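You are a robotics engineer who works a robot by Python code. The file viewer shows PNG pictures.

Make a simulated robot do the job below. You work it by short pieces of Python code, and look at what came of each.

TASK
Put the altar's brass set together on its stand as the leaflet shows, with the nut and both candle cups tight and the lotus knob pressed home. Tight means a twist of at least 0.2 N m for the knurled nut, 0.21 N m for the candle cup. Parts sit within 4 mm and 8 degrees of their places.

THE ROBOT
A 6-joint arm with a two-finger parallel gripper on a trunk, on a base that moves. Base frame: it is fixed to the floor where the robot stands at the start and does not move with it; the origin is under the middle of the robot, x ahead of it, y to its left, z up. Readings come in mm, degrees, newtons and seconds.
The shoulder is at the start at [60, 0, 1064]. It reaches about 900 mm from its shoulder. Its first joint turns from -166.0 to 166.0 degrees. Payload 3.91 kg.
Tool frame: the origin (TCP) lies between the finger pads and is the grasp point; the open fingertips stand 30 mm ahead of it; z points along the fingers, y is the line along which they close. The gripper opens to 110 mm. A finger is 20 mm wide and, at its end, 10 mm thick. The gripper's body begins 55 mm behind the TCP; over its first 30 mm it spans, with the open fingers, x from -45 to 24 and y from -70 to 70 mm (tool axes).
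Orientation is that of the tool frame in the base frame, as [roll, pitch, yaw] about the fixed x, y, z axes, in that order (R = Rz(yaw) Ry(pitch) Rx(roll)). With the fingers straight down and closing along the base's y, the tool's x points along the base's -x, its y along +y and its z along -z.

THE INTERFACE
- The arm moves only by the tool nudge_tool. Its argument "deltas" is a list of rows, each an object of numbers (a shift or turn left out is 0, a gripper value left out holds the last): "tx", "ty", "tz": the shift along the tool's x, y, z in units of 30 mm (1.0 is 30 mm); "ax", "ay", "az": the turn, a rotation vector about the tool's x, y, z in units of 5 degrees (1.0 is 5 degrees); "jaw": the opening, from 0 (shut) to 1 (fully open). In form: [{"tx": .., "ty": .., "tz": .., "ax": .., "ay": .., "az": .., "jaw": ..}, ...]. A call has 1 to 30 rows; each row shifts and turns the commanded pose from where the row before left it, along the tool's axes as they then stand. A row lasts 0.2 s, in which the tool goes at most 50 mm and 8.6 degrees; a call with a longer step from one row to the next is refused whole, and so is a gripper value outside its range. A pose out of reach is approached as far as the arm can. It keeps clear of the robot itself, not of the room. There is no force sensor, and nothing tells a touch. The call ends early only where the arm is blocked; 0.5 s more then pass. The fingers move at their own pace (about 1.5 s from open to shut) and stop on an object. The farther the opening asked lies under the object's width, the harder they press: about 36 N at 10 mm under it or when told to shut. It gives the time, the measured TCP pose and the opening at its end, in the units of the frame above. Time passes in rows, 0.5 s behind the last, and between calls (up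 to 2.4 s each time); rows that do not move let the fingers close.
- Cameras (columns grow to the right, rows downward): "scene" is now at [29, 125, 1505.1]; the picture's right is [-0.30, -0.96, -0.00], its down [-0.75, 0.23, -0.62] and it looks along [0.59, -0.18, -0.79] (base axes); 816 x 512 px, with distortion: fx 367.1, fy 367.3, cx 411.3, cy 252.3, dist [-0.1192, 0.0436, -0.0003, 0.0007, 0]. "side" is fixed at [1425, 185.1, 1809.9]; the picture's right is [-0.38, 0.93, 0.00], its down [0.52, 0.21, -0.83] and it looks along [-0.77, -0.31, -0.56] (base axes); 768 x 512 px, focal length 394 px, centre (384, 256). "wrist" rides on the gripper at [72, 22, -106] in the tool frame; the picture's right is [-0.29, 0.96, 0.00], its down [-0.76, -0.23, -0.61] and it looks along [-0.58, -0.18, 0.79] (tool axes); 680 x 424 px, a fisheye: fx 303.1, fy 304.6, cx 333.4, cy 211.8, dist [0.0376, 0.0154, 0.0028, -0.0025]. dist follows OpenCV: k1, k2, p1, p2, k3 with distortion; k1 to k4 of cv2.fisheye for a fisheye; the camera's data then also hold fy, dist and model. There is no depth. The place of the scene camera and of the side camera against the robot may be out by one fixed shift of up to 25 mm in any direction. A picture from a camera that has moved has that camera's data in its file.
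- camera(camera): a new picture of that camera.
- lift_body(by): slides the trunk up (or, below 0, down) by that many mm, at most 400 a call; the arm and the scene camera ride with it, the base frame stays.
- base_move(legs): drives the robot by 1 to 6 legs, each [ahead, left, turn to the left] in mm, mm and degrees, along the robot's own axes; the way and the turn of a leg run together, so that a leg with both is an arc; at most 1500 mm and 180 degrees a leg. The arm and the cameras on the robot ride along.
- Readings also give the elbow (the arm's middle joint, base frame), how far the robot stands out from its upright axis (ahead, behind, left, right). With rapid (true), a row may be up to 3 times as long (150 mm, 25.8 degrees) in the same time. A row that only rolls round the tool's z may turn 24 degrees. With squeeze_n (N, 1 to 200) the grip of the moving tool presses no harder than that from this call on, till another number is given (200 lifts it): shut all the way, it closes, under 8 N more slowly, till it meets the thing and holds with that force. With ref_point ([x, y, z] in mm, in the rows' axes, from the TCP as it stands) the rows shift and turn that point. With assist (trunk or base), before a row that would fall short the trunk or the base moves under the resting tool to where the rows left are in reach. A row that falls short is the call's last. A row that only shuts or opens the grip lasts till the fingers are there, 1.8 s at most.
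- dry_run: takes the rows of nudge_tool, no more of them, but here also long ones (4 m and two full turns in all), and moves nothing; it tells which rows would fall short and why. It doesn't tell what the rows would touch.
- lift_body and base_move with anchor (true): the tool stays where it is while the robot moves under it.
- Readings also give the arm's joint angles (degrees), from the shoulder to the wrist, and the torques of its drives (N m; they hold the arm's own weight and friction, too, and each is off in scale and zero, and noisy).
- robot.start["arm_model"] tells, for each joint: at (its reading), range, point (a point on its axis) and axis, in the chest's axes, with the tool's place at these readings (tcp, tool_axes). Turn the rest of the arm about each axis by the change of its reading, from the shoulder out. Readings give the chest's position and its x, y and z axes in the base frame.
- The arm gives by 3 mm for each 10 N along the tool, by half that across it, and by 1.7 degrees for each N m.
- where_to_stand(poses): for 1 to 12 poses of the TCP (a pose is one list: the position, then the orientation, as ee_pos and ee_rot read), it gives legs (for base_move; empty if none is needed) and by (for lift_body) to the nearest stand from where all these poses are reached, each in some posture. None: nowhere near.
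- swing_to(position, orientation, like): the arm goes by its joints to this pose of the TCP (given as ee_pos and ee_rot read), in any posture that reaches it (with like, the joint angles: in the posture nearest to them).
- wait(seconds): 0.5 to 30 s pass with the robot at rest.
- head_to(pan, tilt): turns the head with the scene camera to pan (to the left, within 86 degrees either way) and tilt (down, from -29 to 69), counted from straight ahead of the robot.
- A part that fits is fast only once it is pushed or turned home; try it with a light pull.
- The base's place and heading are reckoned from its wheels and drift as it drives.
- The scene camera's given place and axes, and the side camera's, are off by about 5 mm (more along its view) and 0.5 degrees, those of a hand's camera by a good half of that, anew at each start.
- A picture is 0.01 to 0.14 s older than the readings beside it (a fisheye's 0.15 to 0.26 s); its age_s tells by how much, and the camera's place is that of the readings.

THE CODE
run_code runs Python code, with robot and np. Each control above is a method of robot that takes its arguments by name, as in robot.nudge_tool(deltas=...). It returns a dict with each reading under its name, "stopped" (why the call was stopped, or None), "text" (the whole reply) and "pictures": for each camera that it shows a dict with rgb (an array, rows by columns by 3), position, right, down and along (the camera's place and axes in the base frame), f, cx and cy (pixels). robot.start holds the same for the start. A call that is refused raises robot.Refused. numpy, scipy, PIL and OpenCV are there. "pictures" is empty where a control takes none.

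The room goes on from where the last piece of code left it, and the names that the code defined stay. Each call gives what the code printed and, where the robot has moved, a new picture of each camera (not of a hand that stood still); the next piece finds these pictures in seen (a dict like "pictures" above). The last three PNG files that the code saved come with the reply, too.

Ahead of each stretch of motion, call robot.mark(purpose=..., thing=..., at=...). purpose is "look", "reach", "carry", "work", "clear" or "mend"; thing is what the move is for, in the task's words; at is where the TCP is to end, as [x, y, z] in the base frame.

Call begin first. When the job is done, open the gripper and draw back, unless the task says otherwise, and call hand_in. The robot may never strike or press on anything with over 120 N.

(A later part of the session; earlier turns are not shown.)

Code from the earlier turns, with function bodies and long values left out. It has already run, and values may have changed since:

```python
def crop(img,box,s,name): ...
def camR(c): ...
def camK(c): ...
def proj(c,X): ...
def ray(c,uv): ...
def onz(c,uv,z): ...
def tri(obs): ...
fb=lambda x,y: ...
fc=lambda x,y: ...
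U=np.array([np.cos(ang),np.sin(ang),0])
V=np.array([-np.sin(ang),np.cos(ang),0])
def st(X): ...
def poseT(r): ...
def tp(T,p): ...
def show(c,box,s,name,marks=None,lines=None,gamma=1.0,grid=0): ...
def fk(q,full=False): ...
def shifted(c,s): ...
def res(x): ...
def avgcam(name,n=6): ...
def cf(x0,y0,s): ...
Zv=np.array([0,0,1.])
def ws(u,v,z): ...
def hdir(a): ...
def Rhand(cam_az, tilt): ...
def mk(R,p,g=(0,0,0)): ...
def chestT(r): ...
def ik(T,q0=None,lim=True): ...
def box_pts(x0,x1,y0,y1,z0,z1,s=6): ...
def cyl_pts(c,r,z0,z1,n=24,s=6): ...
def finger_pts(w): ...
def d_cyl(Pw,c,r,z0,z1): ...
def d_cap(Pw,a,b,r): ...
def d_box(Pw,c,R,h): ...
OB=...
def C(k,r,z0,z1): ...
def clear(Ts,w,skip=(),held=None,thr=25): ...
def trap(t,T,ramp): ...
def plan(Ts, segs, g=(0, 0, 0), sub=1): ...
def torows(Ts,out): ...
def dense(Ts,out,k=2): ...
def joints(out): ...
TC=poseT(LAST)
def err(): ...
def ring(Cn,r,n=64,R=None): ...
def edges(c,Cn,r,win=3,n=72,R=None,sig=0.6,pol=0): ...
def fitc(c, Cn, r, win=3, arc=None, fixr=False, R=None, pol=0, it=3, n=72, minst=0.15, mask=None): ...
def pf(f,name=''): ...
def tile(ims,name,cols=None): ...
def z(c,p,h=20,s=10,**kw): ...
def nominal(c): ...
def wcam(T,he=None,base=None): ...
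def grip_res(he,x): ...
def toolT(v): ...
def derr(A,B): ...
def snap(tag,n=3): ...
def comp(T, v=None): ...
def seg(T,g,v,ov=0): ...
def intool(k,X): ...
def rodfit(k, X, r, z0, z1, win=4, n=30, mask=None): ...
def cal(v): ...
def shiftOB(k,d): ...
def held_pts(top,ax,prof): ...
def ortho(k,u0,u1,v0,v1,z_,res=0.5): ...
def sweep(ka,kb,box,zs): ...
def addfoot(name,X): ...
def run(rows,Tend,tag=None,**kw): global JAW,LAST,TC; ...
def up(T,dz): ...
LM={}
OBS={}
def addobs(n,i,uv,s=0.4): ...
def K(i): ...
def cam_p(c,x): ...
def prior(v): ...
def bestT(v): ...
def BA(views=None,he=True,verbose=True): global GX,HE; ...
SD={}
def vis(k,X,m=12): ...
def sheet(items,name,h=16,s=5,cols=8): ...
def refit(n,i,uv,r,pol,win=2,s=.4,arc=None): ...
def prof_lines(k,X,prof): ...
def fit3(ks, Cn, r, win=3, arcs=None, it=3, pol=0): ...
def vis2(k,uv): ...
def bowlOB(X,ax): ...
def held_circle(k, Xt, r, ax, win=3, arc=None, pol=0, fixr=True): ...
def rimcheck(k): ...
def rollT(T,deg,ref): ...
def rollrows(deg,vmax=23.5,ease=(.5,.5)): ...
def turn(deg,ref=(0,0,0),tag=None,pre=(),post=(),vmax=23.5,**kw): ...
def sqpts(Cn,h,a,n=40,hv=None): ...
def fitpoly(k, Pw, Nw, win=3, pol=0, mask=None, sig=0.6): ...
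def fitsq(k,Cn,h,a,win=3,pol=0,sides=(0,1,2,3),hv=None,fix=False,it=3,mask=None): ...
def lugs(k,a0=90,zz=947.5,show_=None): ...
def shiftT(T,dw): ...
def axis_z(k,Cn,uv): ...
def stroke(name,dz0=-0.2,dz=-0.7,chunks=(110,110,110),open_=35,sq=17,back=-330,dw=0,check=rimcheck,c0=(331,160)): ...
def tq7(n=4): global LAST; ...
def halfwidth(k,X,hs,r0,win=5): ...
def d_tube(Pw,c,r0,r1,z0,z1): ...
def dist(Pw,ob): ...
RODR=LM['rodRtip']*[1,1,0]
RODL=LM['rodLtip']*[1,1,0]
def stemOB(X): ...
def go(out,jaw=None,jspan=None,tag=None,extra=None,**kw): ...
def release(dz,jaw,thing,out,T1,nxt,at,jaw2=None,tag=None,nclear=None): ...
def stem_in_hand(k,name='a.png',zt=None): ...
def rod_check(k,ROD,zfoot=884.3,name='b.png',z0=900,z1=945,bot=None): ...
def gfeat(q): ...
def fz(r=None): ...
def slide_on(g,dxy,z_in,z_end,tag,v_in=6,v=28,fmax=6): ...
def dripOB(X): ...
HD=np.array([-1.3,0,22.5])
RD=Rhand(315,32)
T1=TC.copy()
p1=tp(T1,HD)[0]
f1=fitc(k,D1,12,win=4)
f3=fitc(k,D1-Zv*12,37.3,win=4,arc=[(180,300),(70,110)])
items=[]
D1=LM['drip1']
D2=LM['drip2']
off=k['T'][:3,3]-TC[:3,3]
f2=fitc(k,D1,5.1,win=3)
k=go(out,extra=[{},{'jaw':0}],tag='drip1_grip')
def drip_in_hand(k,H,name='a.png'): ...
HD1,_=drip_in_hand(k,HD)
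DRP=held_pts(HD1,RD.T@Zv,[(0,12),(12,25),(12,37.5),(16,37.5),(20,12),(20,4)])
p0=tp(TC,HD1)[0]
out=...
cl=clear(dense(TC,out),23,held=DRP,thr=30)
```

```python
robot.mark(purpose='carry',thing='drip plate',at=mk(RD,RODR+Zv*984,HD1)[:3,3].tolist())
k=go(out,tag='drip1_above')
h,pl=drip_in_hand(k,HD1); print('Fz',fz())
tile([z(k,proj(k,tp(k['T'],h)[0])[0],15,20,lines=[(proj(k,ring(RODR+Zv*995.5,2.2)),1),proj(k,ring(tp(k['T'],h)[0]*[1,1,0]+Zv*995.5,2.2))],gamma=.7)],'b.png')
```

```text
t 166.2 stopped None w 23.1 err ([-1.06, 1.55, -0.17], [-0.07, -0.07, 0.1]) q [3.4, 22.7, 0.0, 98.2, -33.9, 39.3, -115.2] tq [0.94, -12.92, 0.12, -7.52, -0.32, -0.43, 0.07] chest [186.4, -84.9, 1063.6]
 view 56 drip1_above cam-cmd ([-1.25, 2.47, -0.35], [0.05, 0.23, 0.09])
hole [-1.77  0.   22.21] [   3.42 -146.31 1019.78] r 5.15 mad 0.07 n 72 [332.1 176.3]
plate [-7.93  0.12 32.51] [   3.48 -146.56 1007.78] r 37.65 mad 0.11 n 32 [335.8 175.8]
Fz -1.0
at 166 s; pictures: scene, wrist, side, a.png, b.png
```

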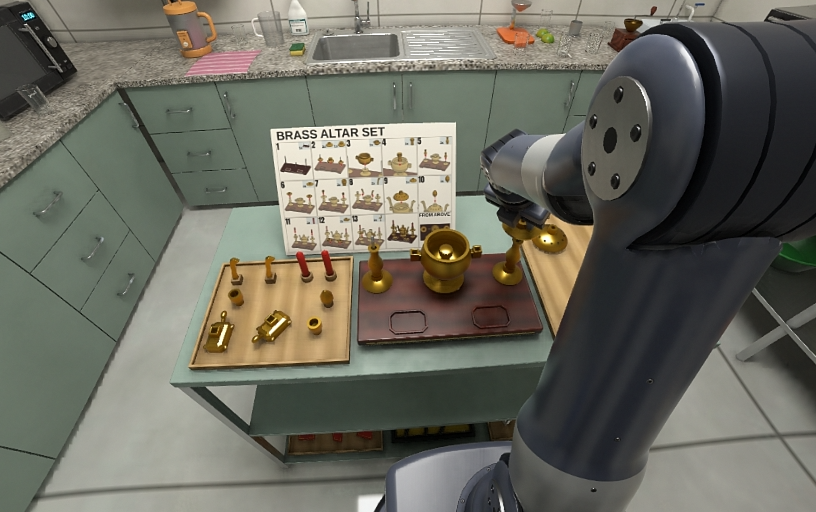

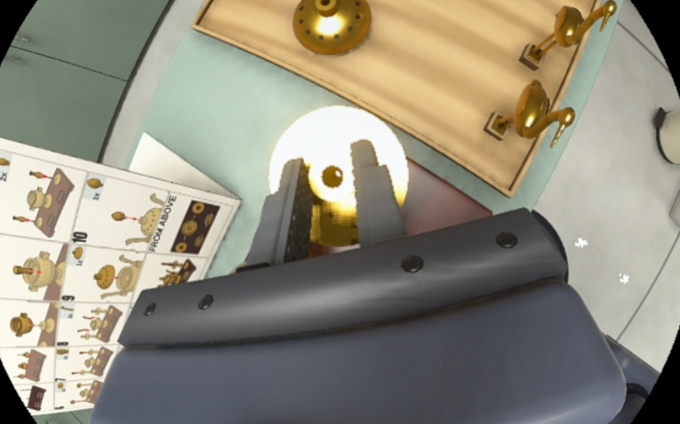

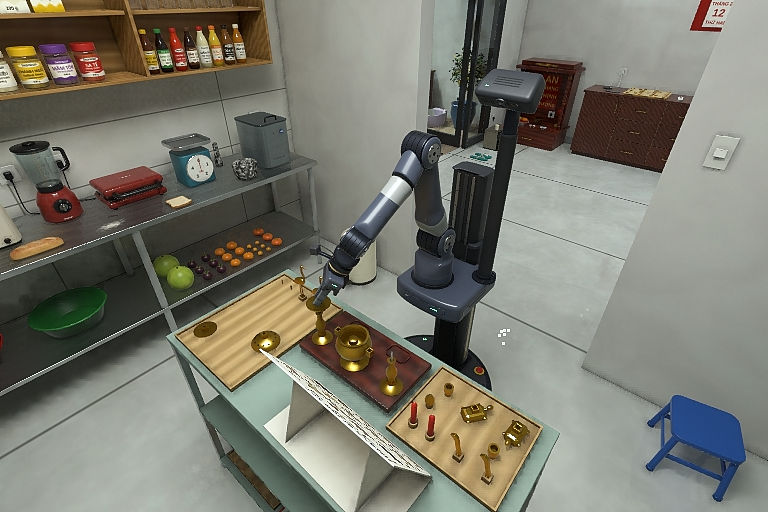

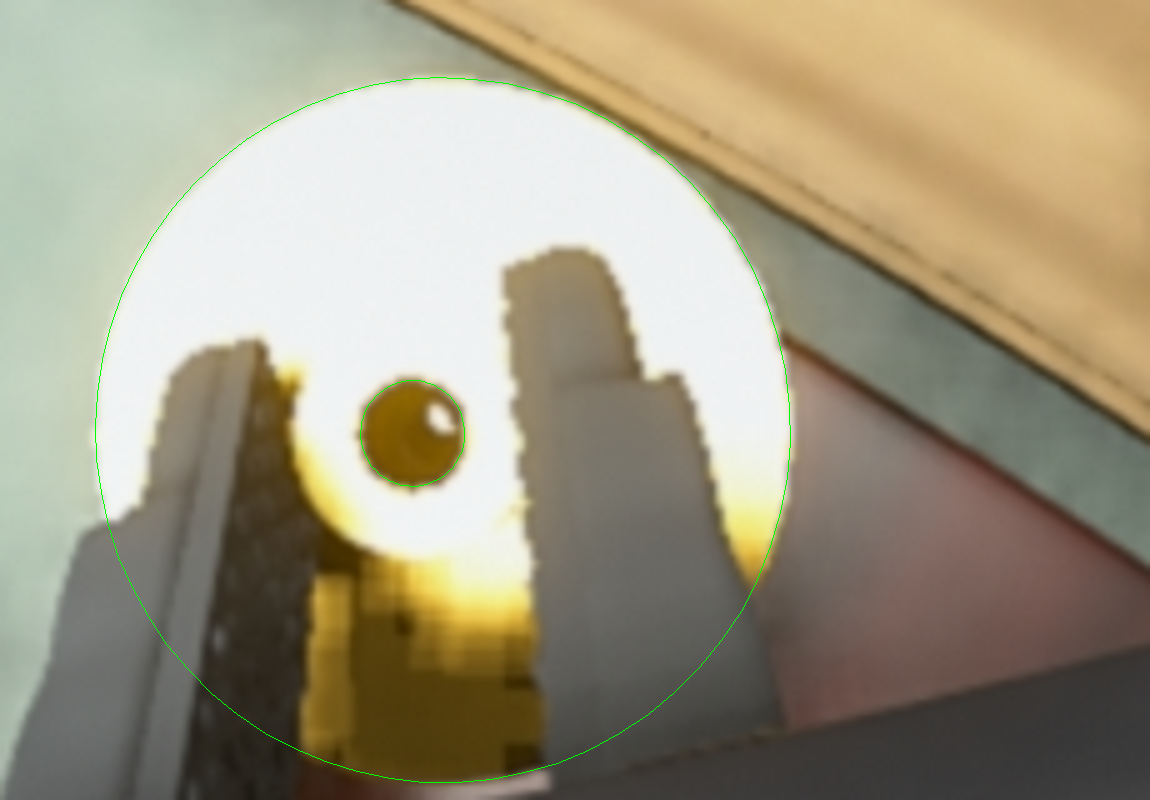

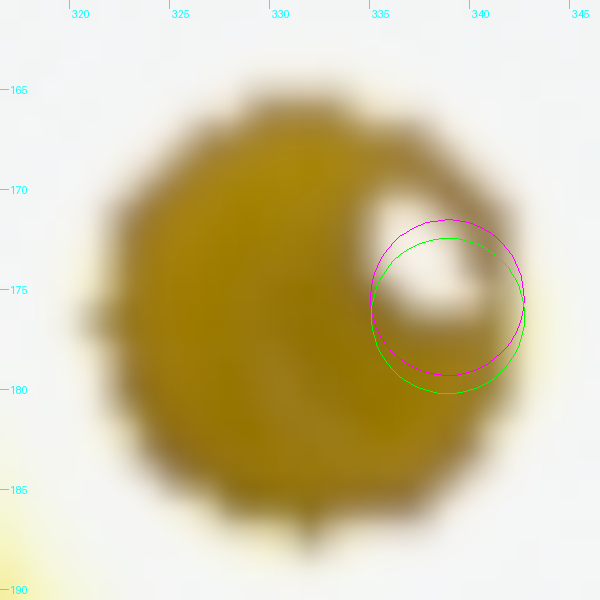

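```python
tip=onz(k,(338.9,172.8),995.5); d=(tip-tp(k['T'],pl)[0])*[1,1,0]; print(st(tip),d@U,d@V)
def put_on(g,dxy,z_end,tag,v=7,z_al=2.0):
    p=tp(TC,g)[0]+dxy
    k=go(plan(TC,[(p-Zv*z_al,None,4,0),(p*[1,1,0]+Zv*z_end,None,v,0.8)],g),tag=tag); print('Fz',fz()); return k
k=put_on(HD1,d,983.2,'drip1_down',z_al=1)
h,pl=drip_in_hand(k,HD1)
```

```text
[   4.44 -148.02  995.5 ] 0.957141800821009 -1.4625376200015807
t 168.3 stopped None w 23.1 err ([-1.59, 1.36, -0.07], [-0.01, -0.13, 0.25]) q [3.5, 26.5, 0.0, 100.5, -39.1, 34.3, -109.0] tq [-0.28, -12.15, 0.0, -5.11, 0.07, -0.18, 0.13] chest [186.2, -84.9, 1063.7]
 view 57 drip1_down cam-cmd ([-0.92, 2.74, 0.9], [0.0, -0.09, 0.06])
Fz 2.1
hole [-1.74 -0.08 22.23] [   4.49 -147.7   983.81] r 5.21 mad 0.05 n 72 [331.9 176.3]
plate [-8.17 -0.08 32.36] [   4.45 -147.64  971.81] r 37.57 mad 0.07 n 32 [335.6 176.5]
at 168 s; pictures: scene, wrist, side, a.png
```

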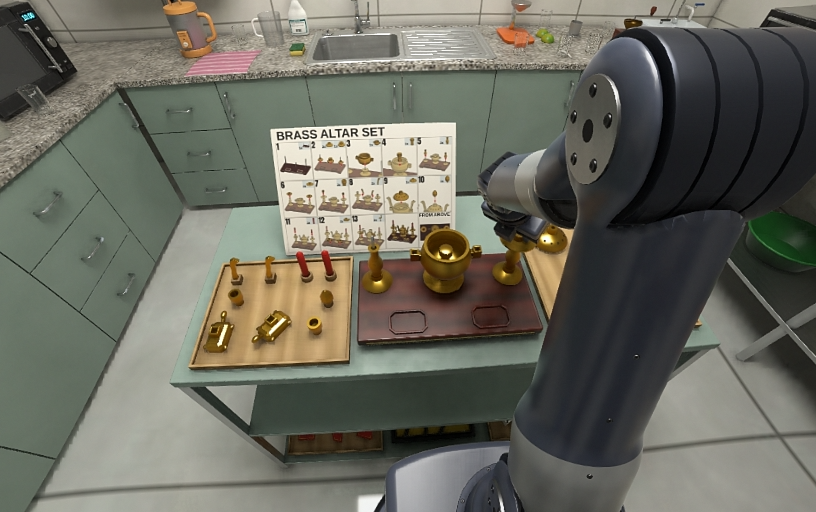

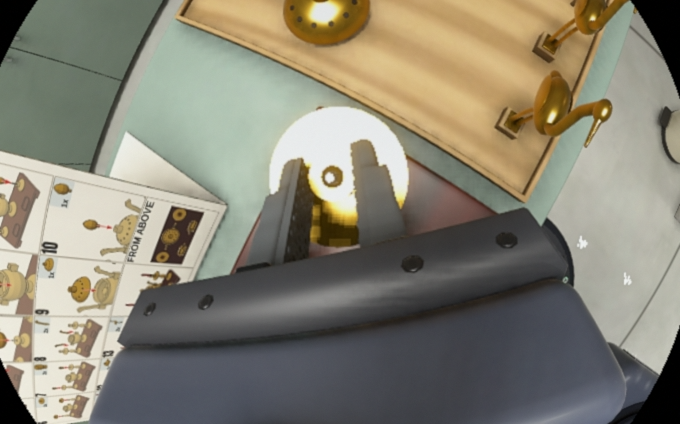

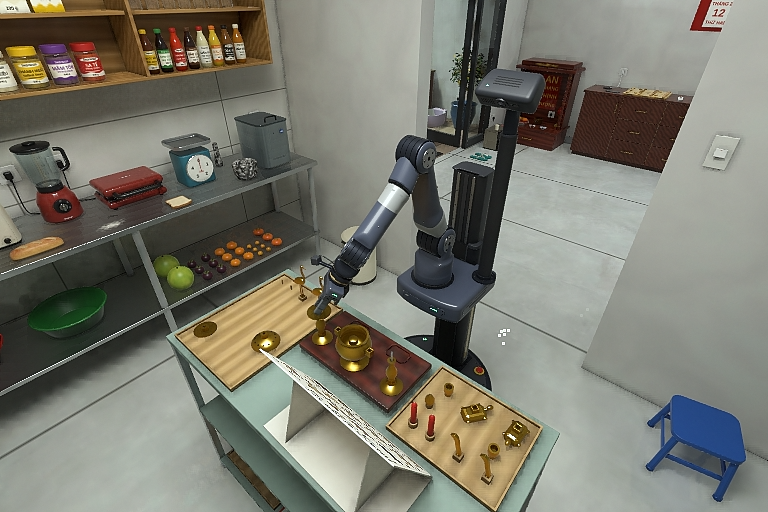

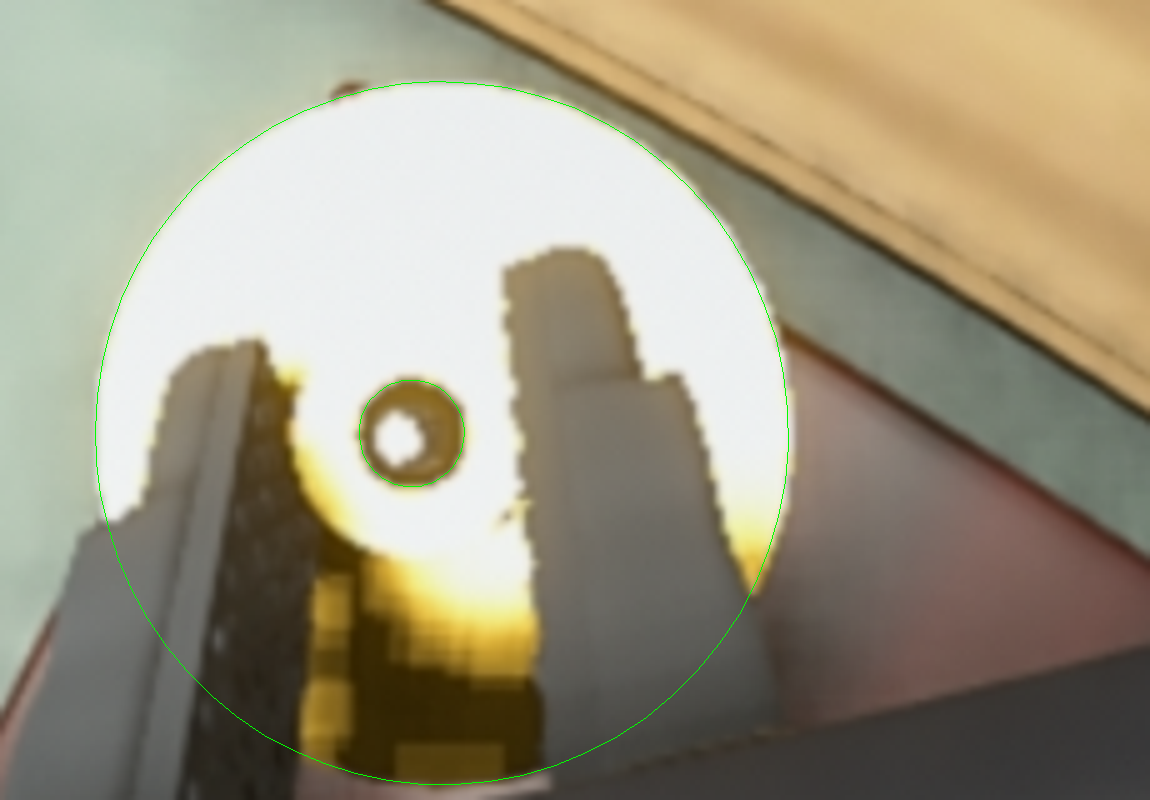

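```python
OB['dripR']=dripOB(RODR+Zv*984)
HD=np.array([-1.3,0,22.9]); RD=Rhand(315,42)
T1=up(TC,0.5);p1=tp(T1,HD)[0]
out=plan(T1,[(p1+Zv*35,None,25,0),(D2+Zv*95+hdir(135)*30,RD,46,2.0),(D2+Zv*42,None,30,3.2)],HD)
cl=clear(dense(T1,out),42,thr=40);print(len(out),cl,joints(out)); print(clear(mk(RD,D2,HD),42))
print(robot.dry_run(deltas=torows(T1,out+[mk(RD,D2+Zv*25,HD),mk(RD,D2,HD)]))['text'])
assert min(v[0] for kk,v in cl.items() if kk[1]!='dripR')>8
k=release(0.5,42,'drip plate',out,T1,'drip plate',mk(RD,D2,HD)[:3,3],tag='drip2_pre')
f2=fitc(k,D2,5.1,win=5);pf(f2,'hole');f3=fitc(k,D2-Zv*12,37.5,win=5,arc=[(180,300),(70,110)]);pf(f3,'plate'); print(derr(k['T'],TC))
tile([z(k,f2['uv'],70,5,lines=[f2['line'],f3['line']])],'a.png')
```

```text
14 {('fing', 'rodR'): (15.9, 2), ('fing', 'stemR'): (14.8, 0), ('fing', 'dripR'): (4.4, 0), ('fing', 'drip2'): (31.3, 27)} ('qmin', array([   3.86,   24.69,    0.  ,   19.02,  -37.36,   30.15, -157.86]), 'qmax', array([  31.2 ,   81.19,    0.  ,   99.72,  -14.8 ,   39.62, -111.19]), 'end', array([  31.2 ,   81.19,    0.  ,   19.02,  -14.8 ,   39.62, -157.86]), 'step', array([ 3.69,  8.16,  0.  , 11.97,  3.01,  2.75,  4.81]))
{('fing', 'table'): (9.6, 0), ('fing', 'drip2'): (0.0, 0)}
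every row is in reach
t 169.4 stopped None w 42.3 err ([-1.97, 0.92, -0.77], [-0.07, -0.07, 0.2]) q [3.5, 26.5, 0.0, 100.6, -39.2, 34.2, -108.9] tq [0.38, -13.25, 0.01, -5.99, -0.15, -0.16, 0.1] chest [186.3, -84.8, 1063.6]
t 173.3 stopped None w 42.3 err ([1.11, 2.41, -0.78], [-0.02, -0.12, 0.07]) q [31.0, 80.7, 0.0, 19.8, -15.1, 39.2, -157.5] tq [0.24, -27.14, 0.15, -8.08, -0.1, -0.84, 0.14] chest [186.7, -87.0, 1063.0]
 view 58 drip2_pre cam-cmd ([1.42, 2.22, 0.34], [0.08, 0.06, 0.09])
hole uv [348.48, 187.27] st [224.09, -496.55, 847.7] r 5.06 mad 0.07 n 72
plate uv [351.15, 190.21] st [223.94, -496.25, 835.7] r 37.98 mad 0.07 n 29
([0.88, 0.64, 0.3], [0.03, -0.03, 0.08])
at 173 s; pictures: scene, wrist, side, a.png
```

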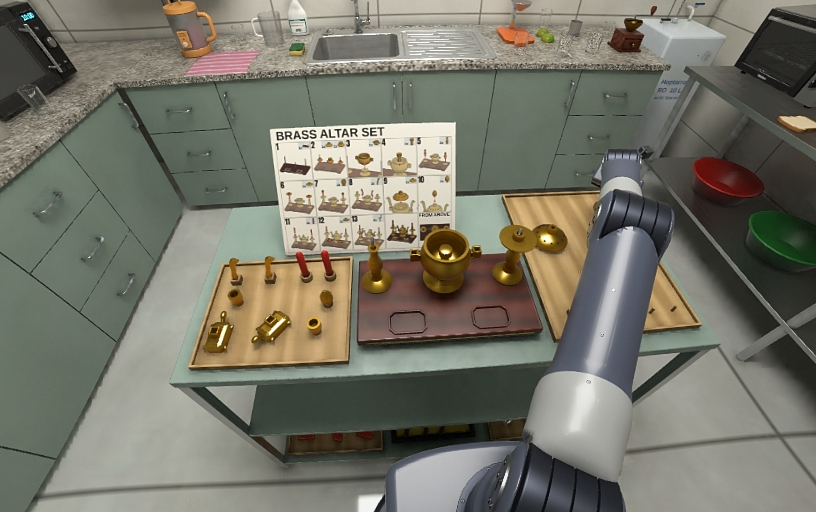

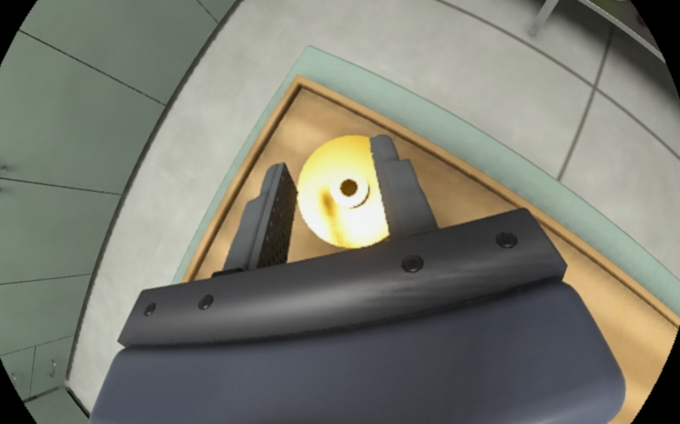

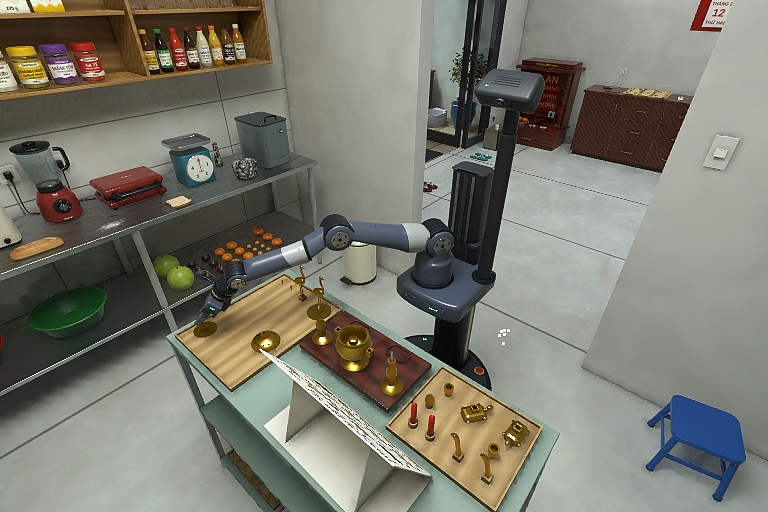

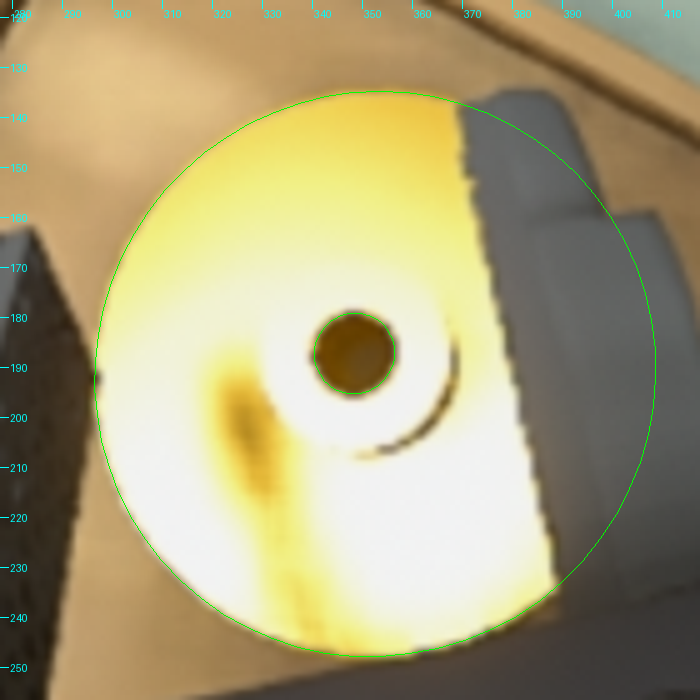

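```python
off=k['T'][:3,3]-TC[:3,3]
out=plan(TC,[(f2['C']-off*0.8+Zv*0.4,None,18,0)],HD)
k=go(out,extra=[{},{'jaw':0}],tag='drip2_grip')
HD2,_=drip_in_hand(k,HD); print('Fz',fz()); del OB['drip2']
DRP=held_pts(HD2,RD.T@Zv,[(0,12),(12,25),(12,37.5),(16,37.5),(20,12),(20,4)])
p0=tp(TC,HD2)[0]
for az in(315,330,345):
    out=plan(TC,[(p0+Zv*40,None,25,0),(ws(75,-150,1045),None,46,2.0),(RODL+Zv*1034,Rhand(az,42),46,2.6),(RODL+Zv*1019.5,None,10,1.6)],HD2)
    cl=clear(dense(TC,out),23,held=DRP,thr=35);print(az,len(out),cl,joints(out))
```

```text
t 175.3 stopped None w 22.0 err ([0.09, 1.89, -0.34], [-0.07, -0.07, 0.1]) q [31.1, 84.3, 0.0, 19.9, -16.3, 35.8, -156.0] tq [0.71, -26.52, -0.02, -7.62, -0.05, -0.78, 0.15] chest [186.6, -86.9, 1063.1]
 view 59 drip2_grip cam-cmd ([0.73, 4.15, -0.81], [0.15, 0.05, 0.07])
hole [-0.26  0.07 23.83] [ 224.84 -497.11  847.99] r 5.17 mad 0.05 n 72 [331.3 172.1]
plate [-8.62  0.04 32.45] [ 224.54 -496.77  835.99] r 37.63 mad 0.05 n 32 [336.1 177. ]
Fz 0.8
315 21 {('fing', 'table'): (13.5, 0), ('held', 'table'): (4.5, 0), ('held', 'rodL'): (2.5, 41), ('fing', 'rodL'): (14.2, 41)} ('qmin', array([ -39.07,   27.29,    0.  ,   20.23,  -49.9 ,   27.57, -156.37]), 'qmax', array([ 31.23,  83.41,   0.  ,  91.62, -16.  ,  66.33, -73.5 ]), 'end', array([-39.07,  35.25,   0.  ,  83.45, -47.07,  65.54, -73.5 ]), 'step', array([ 6.09,  6.92,  0.  , 11.5 ,  5.54,  4.15,  7.47]))
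330 21 {('fing', 'table'): (13.5, 0), ('held', 'table'): (4.5, 0), ('held', 'rodL'): (2.5, 41), ('fing', 'rodL'): (14.2, 41)} ('qmin', array([ -37.86,   25.5 ,    0.  ,   20.23,  -51.21,   27.57, -156.37]), 'qmax', array([ 31.23,  83.41,   0.  ,  94.61, -16.  ,  53.84, -81.41]), 'end', array([-37.86,  30.25,   0.  ,  91.57, -51.21,  52.92, -81.41]), 'step', array([ 5.82,  6.92,  0.  , 11.5 ,  5.54,  3.62,  7.47]))
345 21 {('fing', 'table'): (13.5, 0), ('held', 'table'): (4.5, 0), ('held', 'rodL'): (2.5, 41), ('fing', 'rodL'): (14.1, 41)} ('qmin', array([ -35.01,   23.07,    0.  ,   20.23,  -54.08,   27.57, -156.37]), 'qmax', array([ 31.23,  83.41,   0.  ,  98.53, -16.  ,  40.76, -91.35]), 'end', array([-35.01,  25.87,   0.  ,  98.35, -54.08,  39.57, -91.35]), 'step', array([ 5.4 ,  6.92,  0.  , 11.5 ,  5.54,  3.62,  7.47]))
at 175 s; pictures: scene, wrist, side, a.png
```

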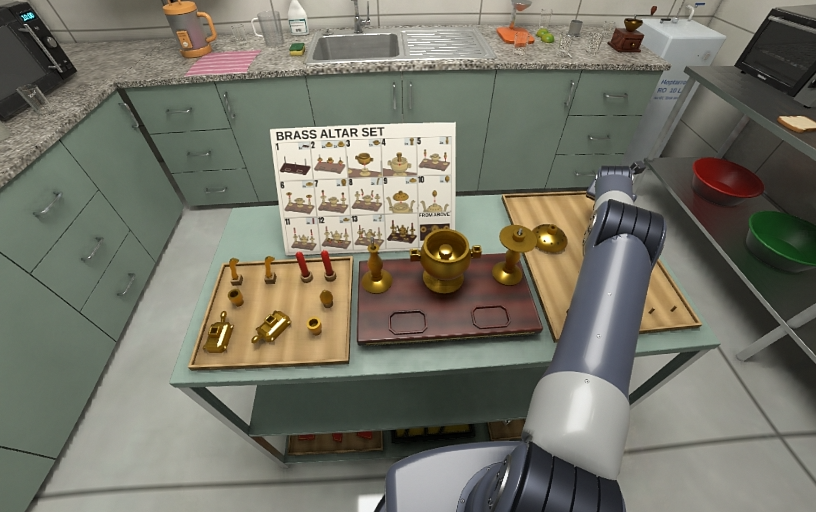

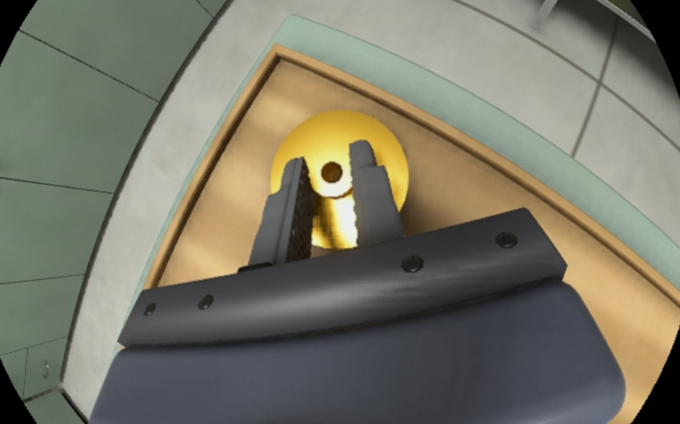

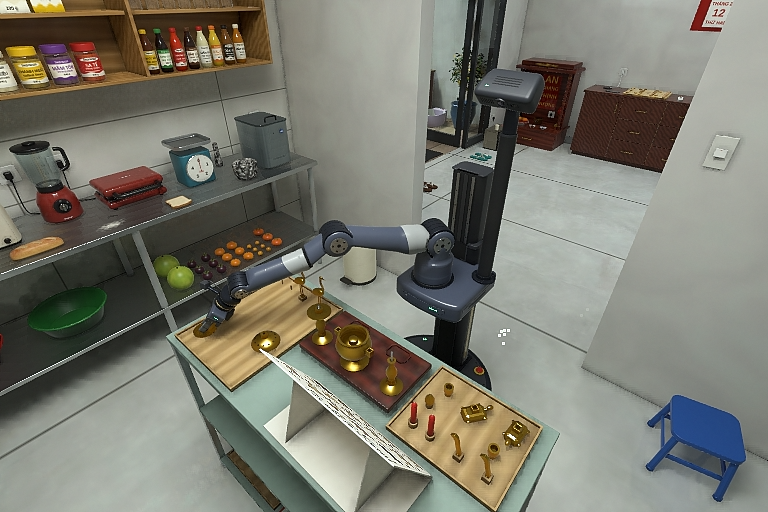

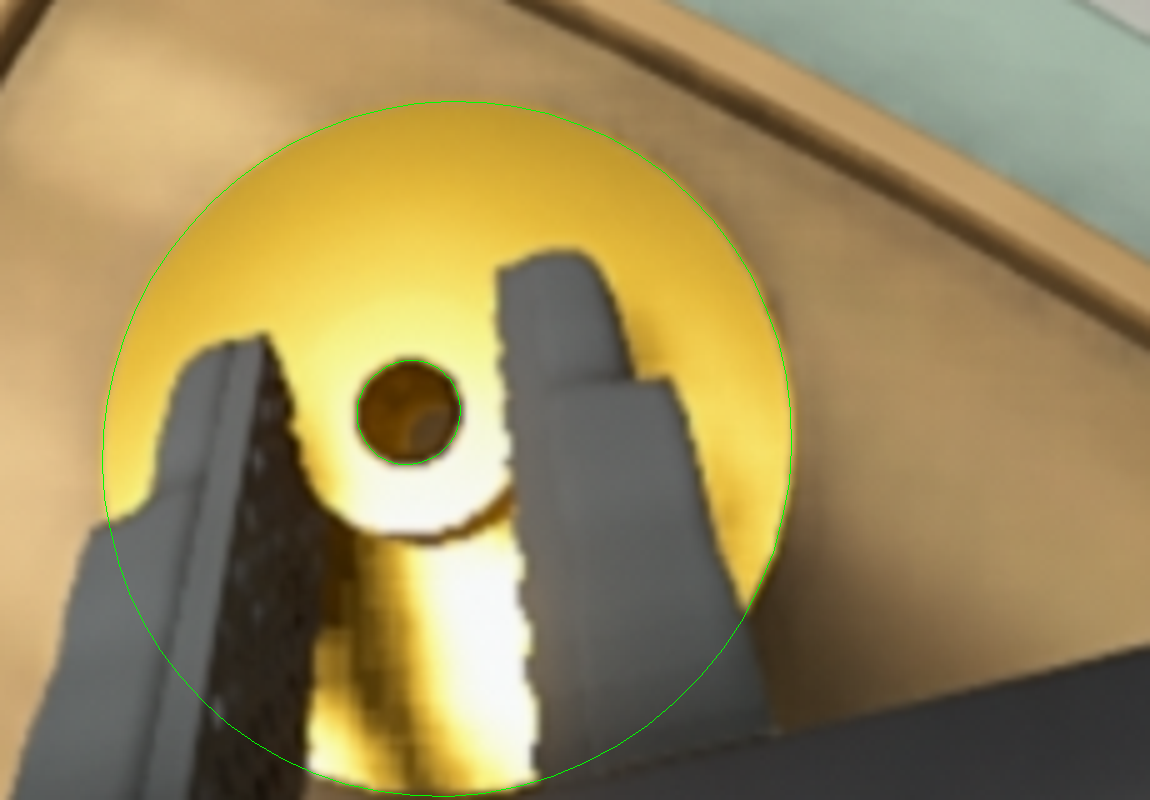

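```python
RD=Rhand(325,42)
out=plan(TC,[(p0+Zv*40,None,25,0),(ws(75,-150,1045),None,46,2.0),(RODL+Zv*1034,RD,46,2.6),(RODL+Zv*1019.5,None,10,1.6)],HD2)
print(robot.dry_run(deltas=torows(TC,out))['text'])
robot.mark(purpose='carry',thing='drip plate',at=mk(RD,RODL+Zv*984,HD2)[:3,3].tolist())
k=go(out,tag='drip2_above')
h,pl=drip_in_hand(k,HD2); print('Fz',fz())
fr=fitc(k,ws(3.2,-1.1,963.5),39.42,win=4);pf(fr,'rim')
tile([z(k,proj(k,tp(k['T'],h)[0])[0],15,20,lines=[(proj(k,ring(RODL+Zv*995.5,2.2)),1),proj(k,ring(tp(k['T'],h)[0]*[1,1,0]+Zv*995.5,2.2))],gamma=.7),z(k,fr['uv'],75,4,lines=[fr['line']])],'b.png')
```

```text
every row is in reach
t 180.4 stopped None w 22.0 err ([-2.16, 1.37, -1.29], [-0.35, -0.12, 0.2]) q [-38.5, 31.9, 0.0, 89.1, -50.1, 57.2, -78.6] tq [0.96, -16.07, -0.07, -6.72, -0.71, 0.13, 0.06] chest [185.5, -84.3, 1063.7]
 view 60 drip2_above cam-cmd ([-1.6, 1.95, 1.03], [-0.28, -0.02, 0.32])
hole [-0.28 -0.03 23.81] [   2.46  145.71 1019.91] r 5.13 mad 0.09 n 72 [331.1 172.2]
plate [-8.38  0.11 32.68] [   2.32  145.58 1007.91] r 37.81 mad 0.07 n 31 [336.1 176.4]
Fz -2.0
rim uv [477.31, 41.7] st [2.95, -2.23, 963.5] r 39.33 mad 0.09 n 72
at 180 s; pictures: scene, wrist, side, a.png, b.png
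```

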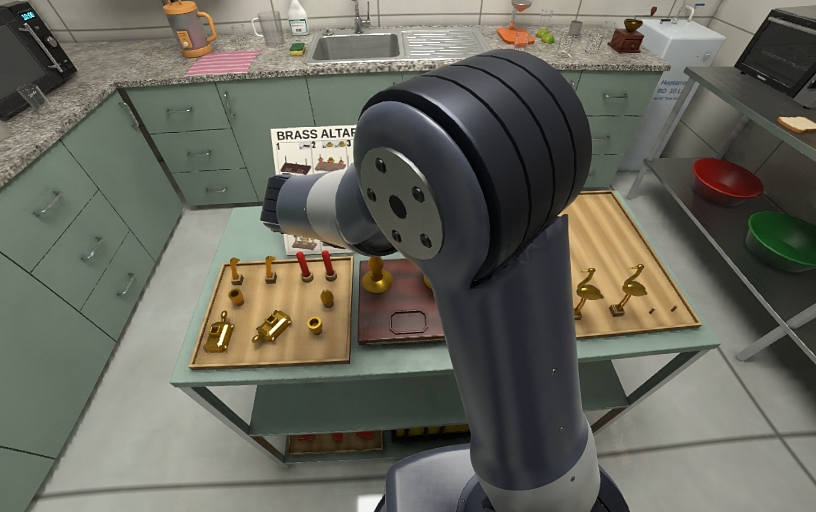

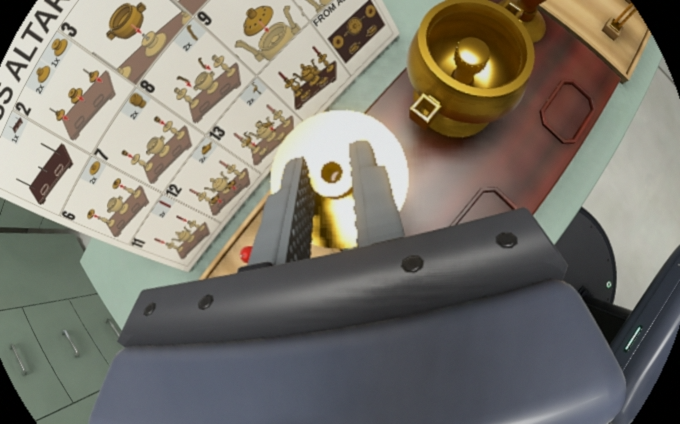

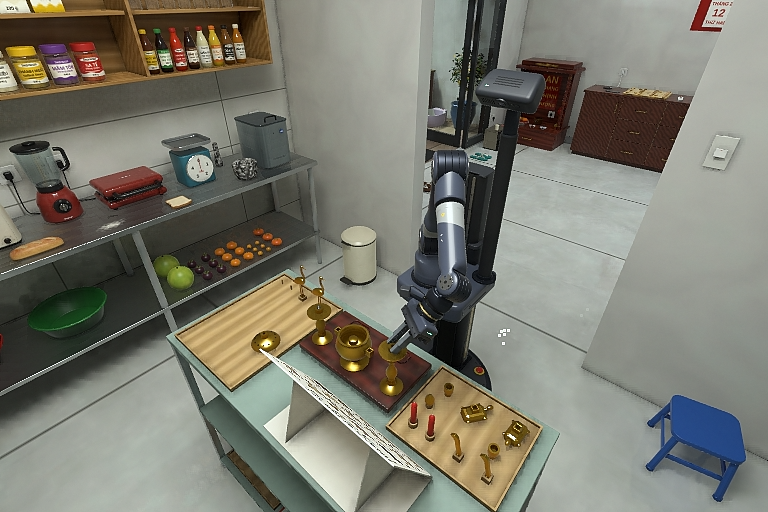

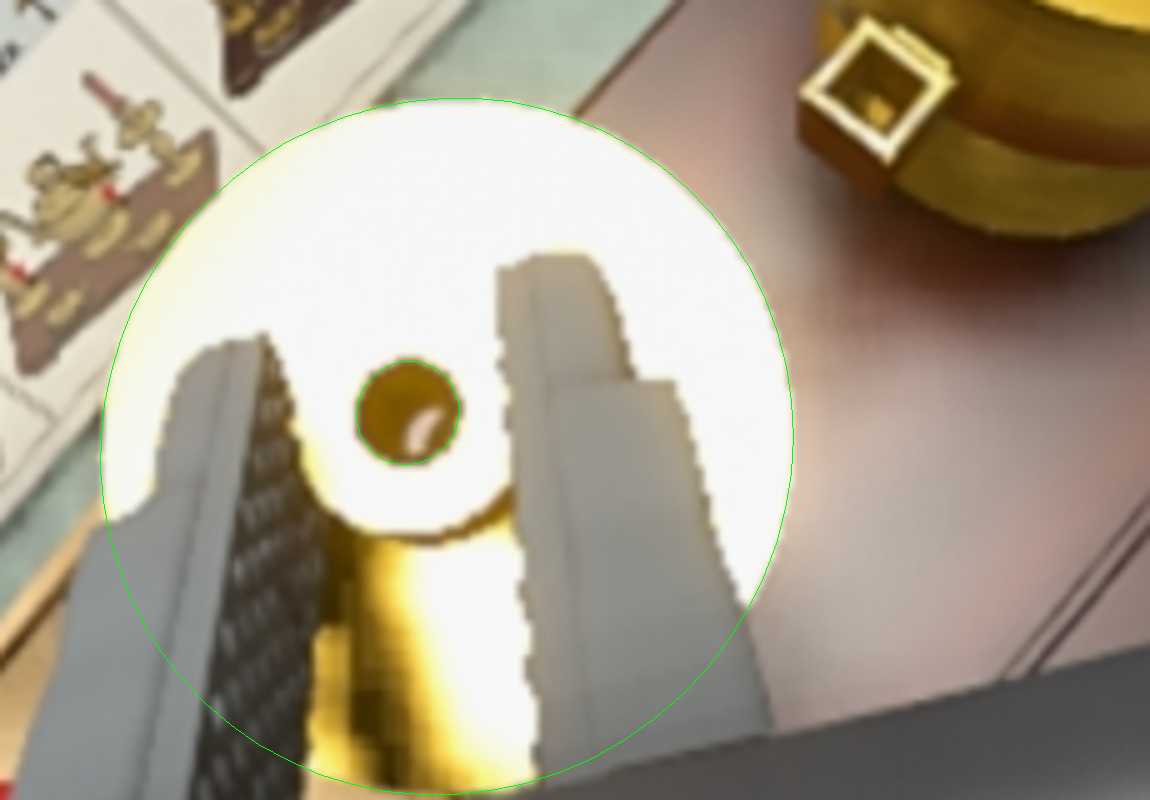

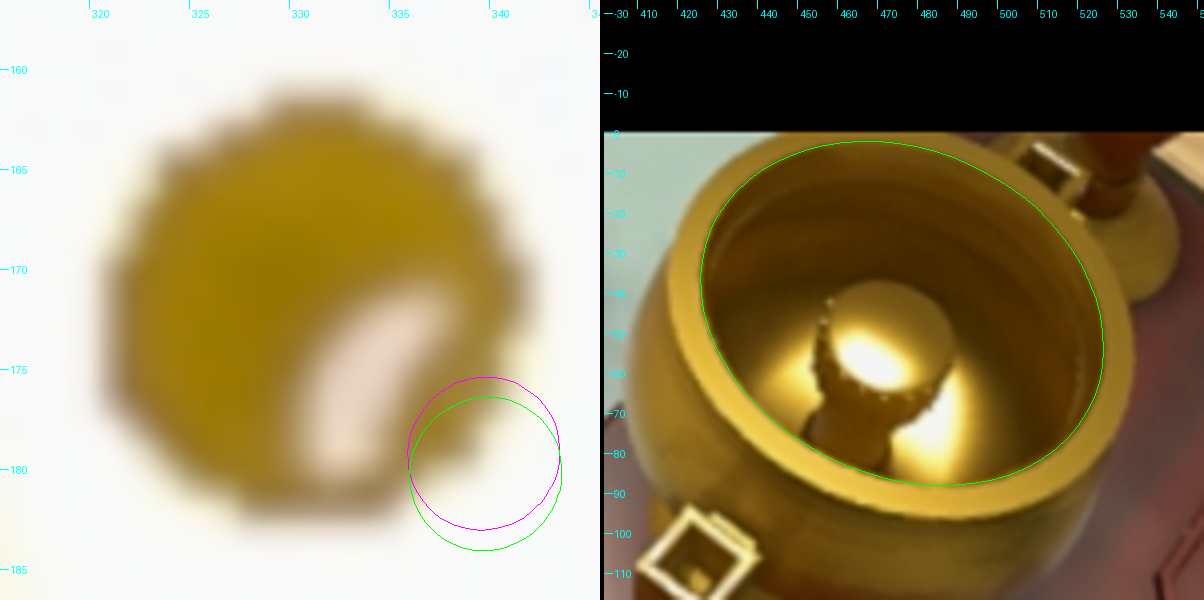

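```python
k=put_on(HD2,U*0.5-V*1.1,983.2,'drip2_down',z_al=1)
h,pl=drip_in_hand(k,HD2)
CA=LM['cupA'];CB=LM['cupB'];print(st(CA),st(CB))
f=fitc(K(22),CA,12.5,win=3,arc=[(330,150)]);pf(f); f=fitc(K(53),CA,12.5,win=3,arc=[(290,110)]);pf(f); f=fitc(K(53),CA,7.7,win=3);pf(f)
pr=[(0,12.3),(16,12.3),(32,10)]
tile([z(K(53),(533,55),32,10,lines=prof_lines(K(53),CA,pr)),z(K(53),(533,55),32,10),z(K(31),(84,204),26,12.3),z(K(23),(189,236),32,10)],'b.png',2)
```

```text
t 182.5 stopped None w 22.0 err ([-0.43, 0.78, 0.31], [-0.29, -0.16, 0.17]) q [-38.3, 35.5, 0.0, 91.1, -53.3, 53.6, -73.3] tq [-0.12, -14.53, 0.05, -4.77, -0.2, 0.18, 0.15] chest [185.5, -84.3, 1063.8]
 view 61 drip2_down cam-cmd ([-0.32, 3.17, 0.9], [-0.19, -0.14, 0.21])
Fz 2.4
hole [-0.19 -0.08 23.9 ] [  3.78 144.73 983.95] r 5.23 mad 0.10 n 67 [331.  171.9]
plate [-8.3   0.06 32.74] [  3.64 144.63 971.95] r 37.72 mad 0.10 n 32 [335.9 176.2]
[-98.93 273.7  859.93] [-18.22 457.93 859.89]
 uv [456.47, 190.46] st [-98.82, 273.94, 859.93] r 13.72 mad 0.09 n 36
 uv [542.67, 58.64] st [-98.35, 274.78, 859.93] r 13.85 mad 0.00 n 36
 uv [542.63, 58.68] st [-98.3, 274.76, 859.93] r 9.19 mad 0.07 n 72
at 183 s; pictures: scene, wrist, side, a.png, b.png
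```

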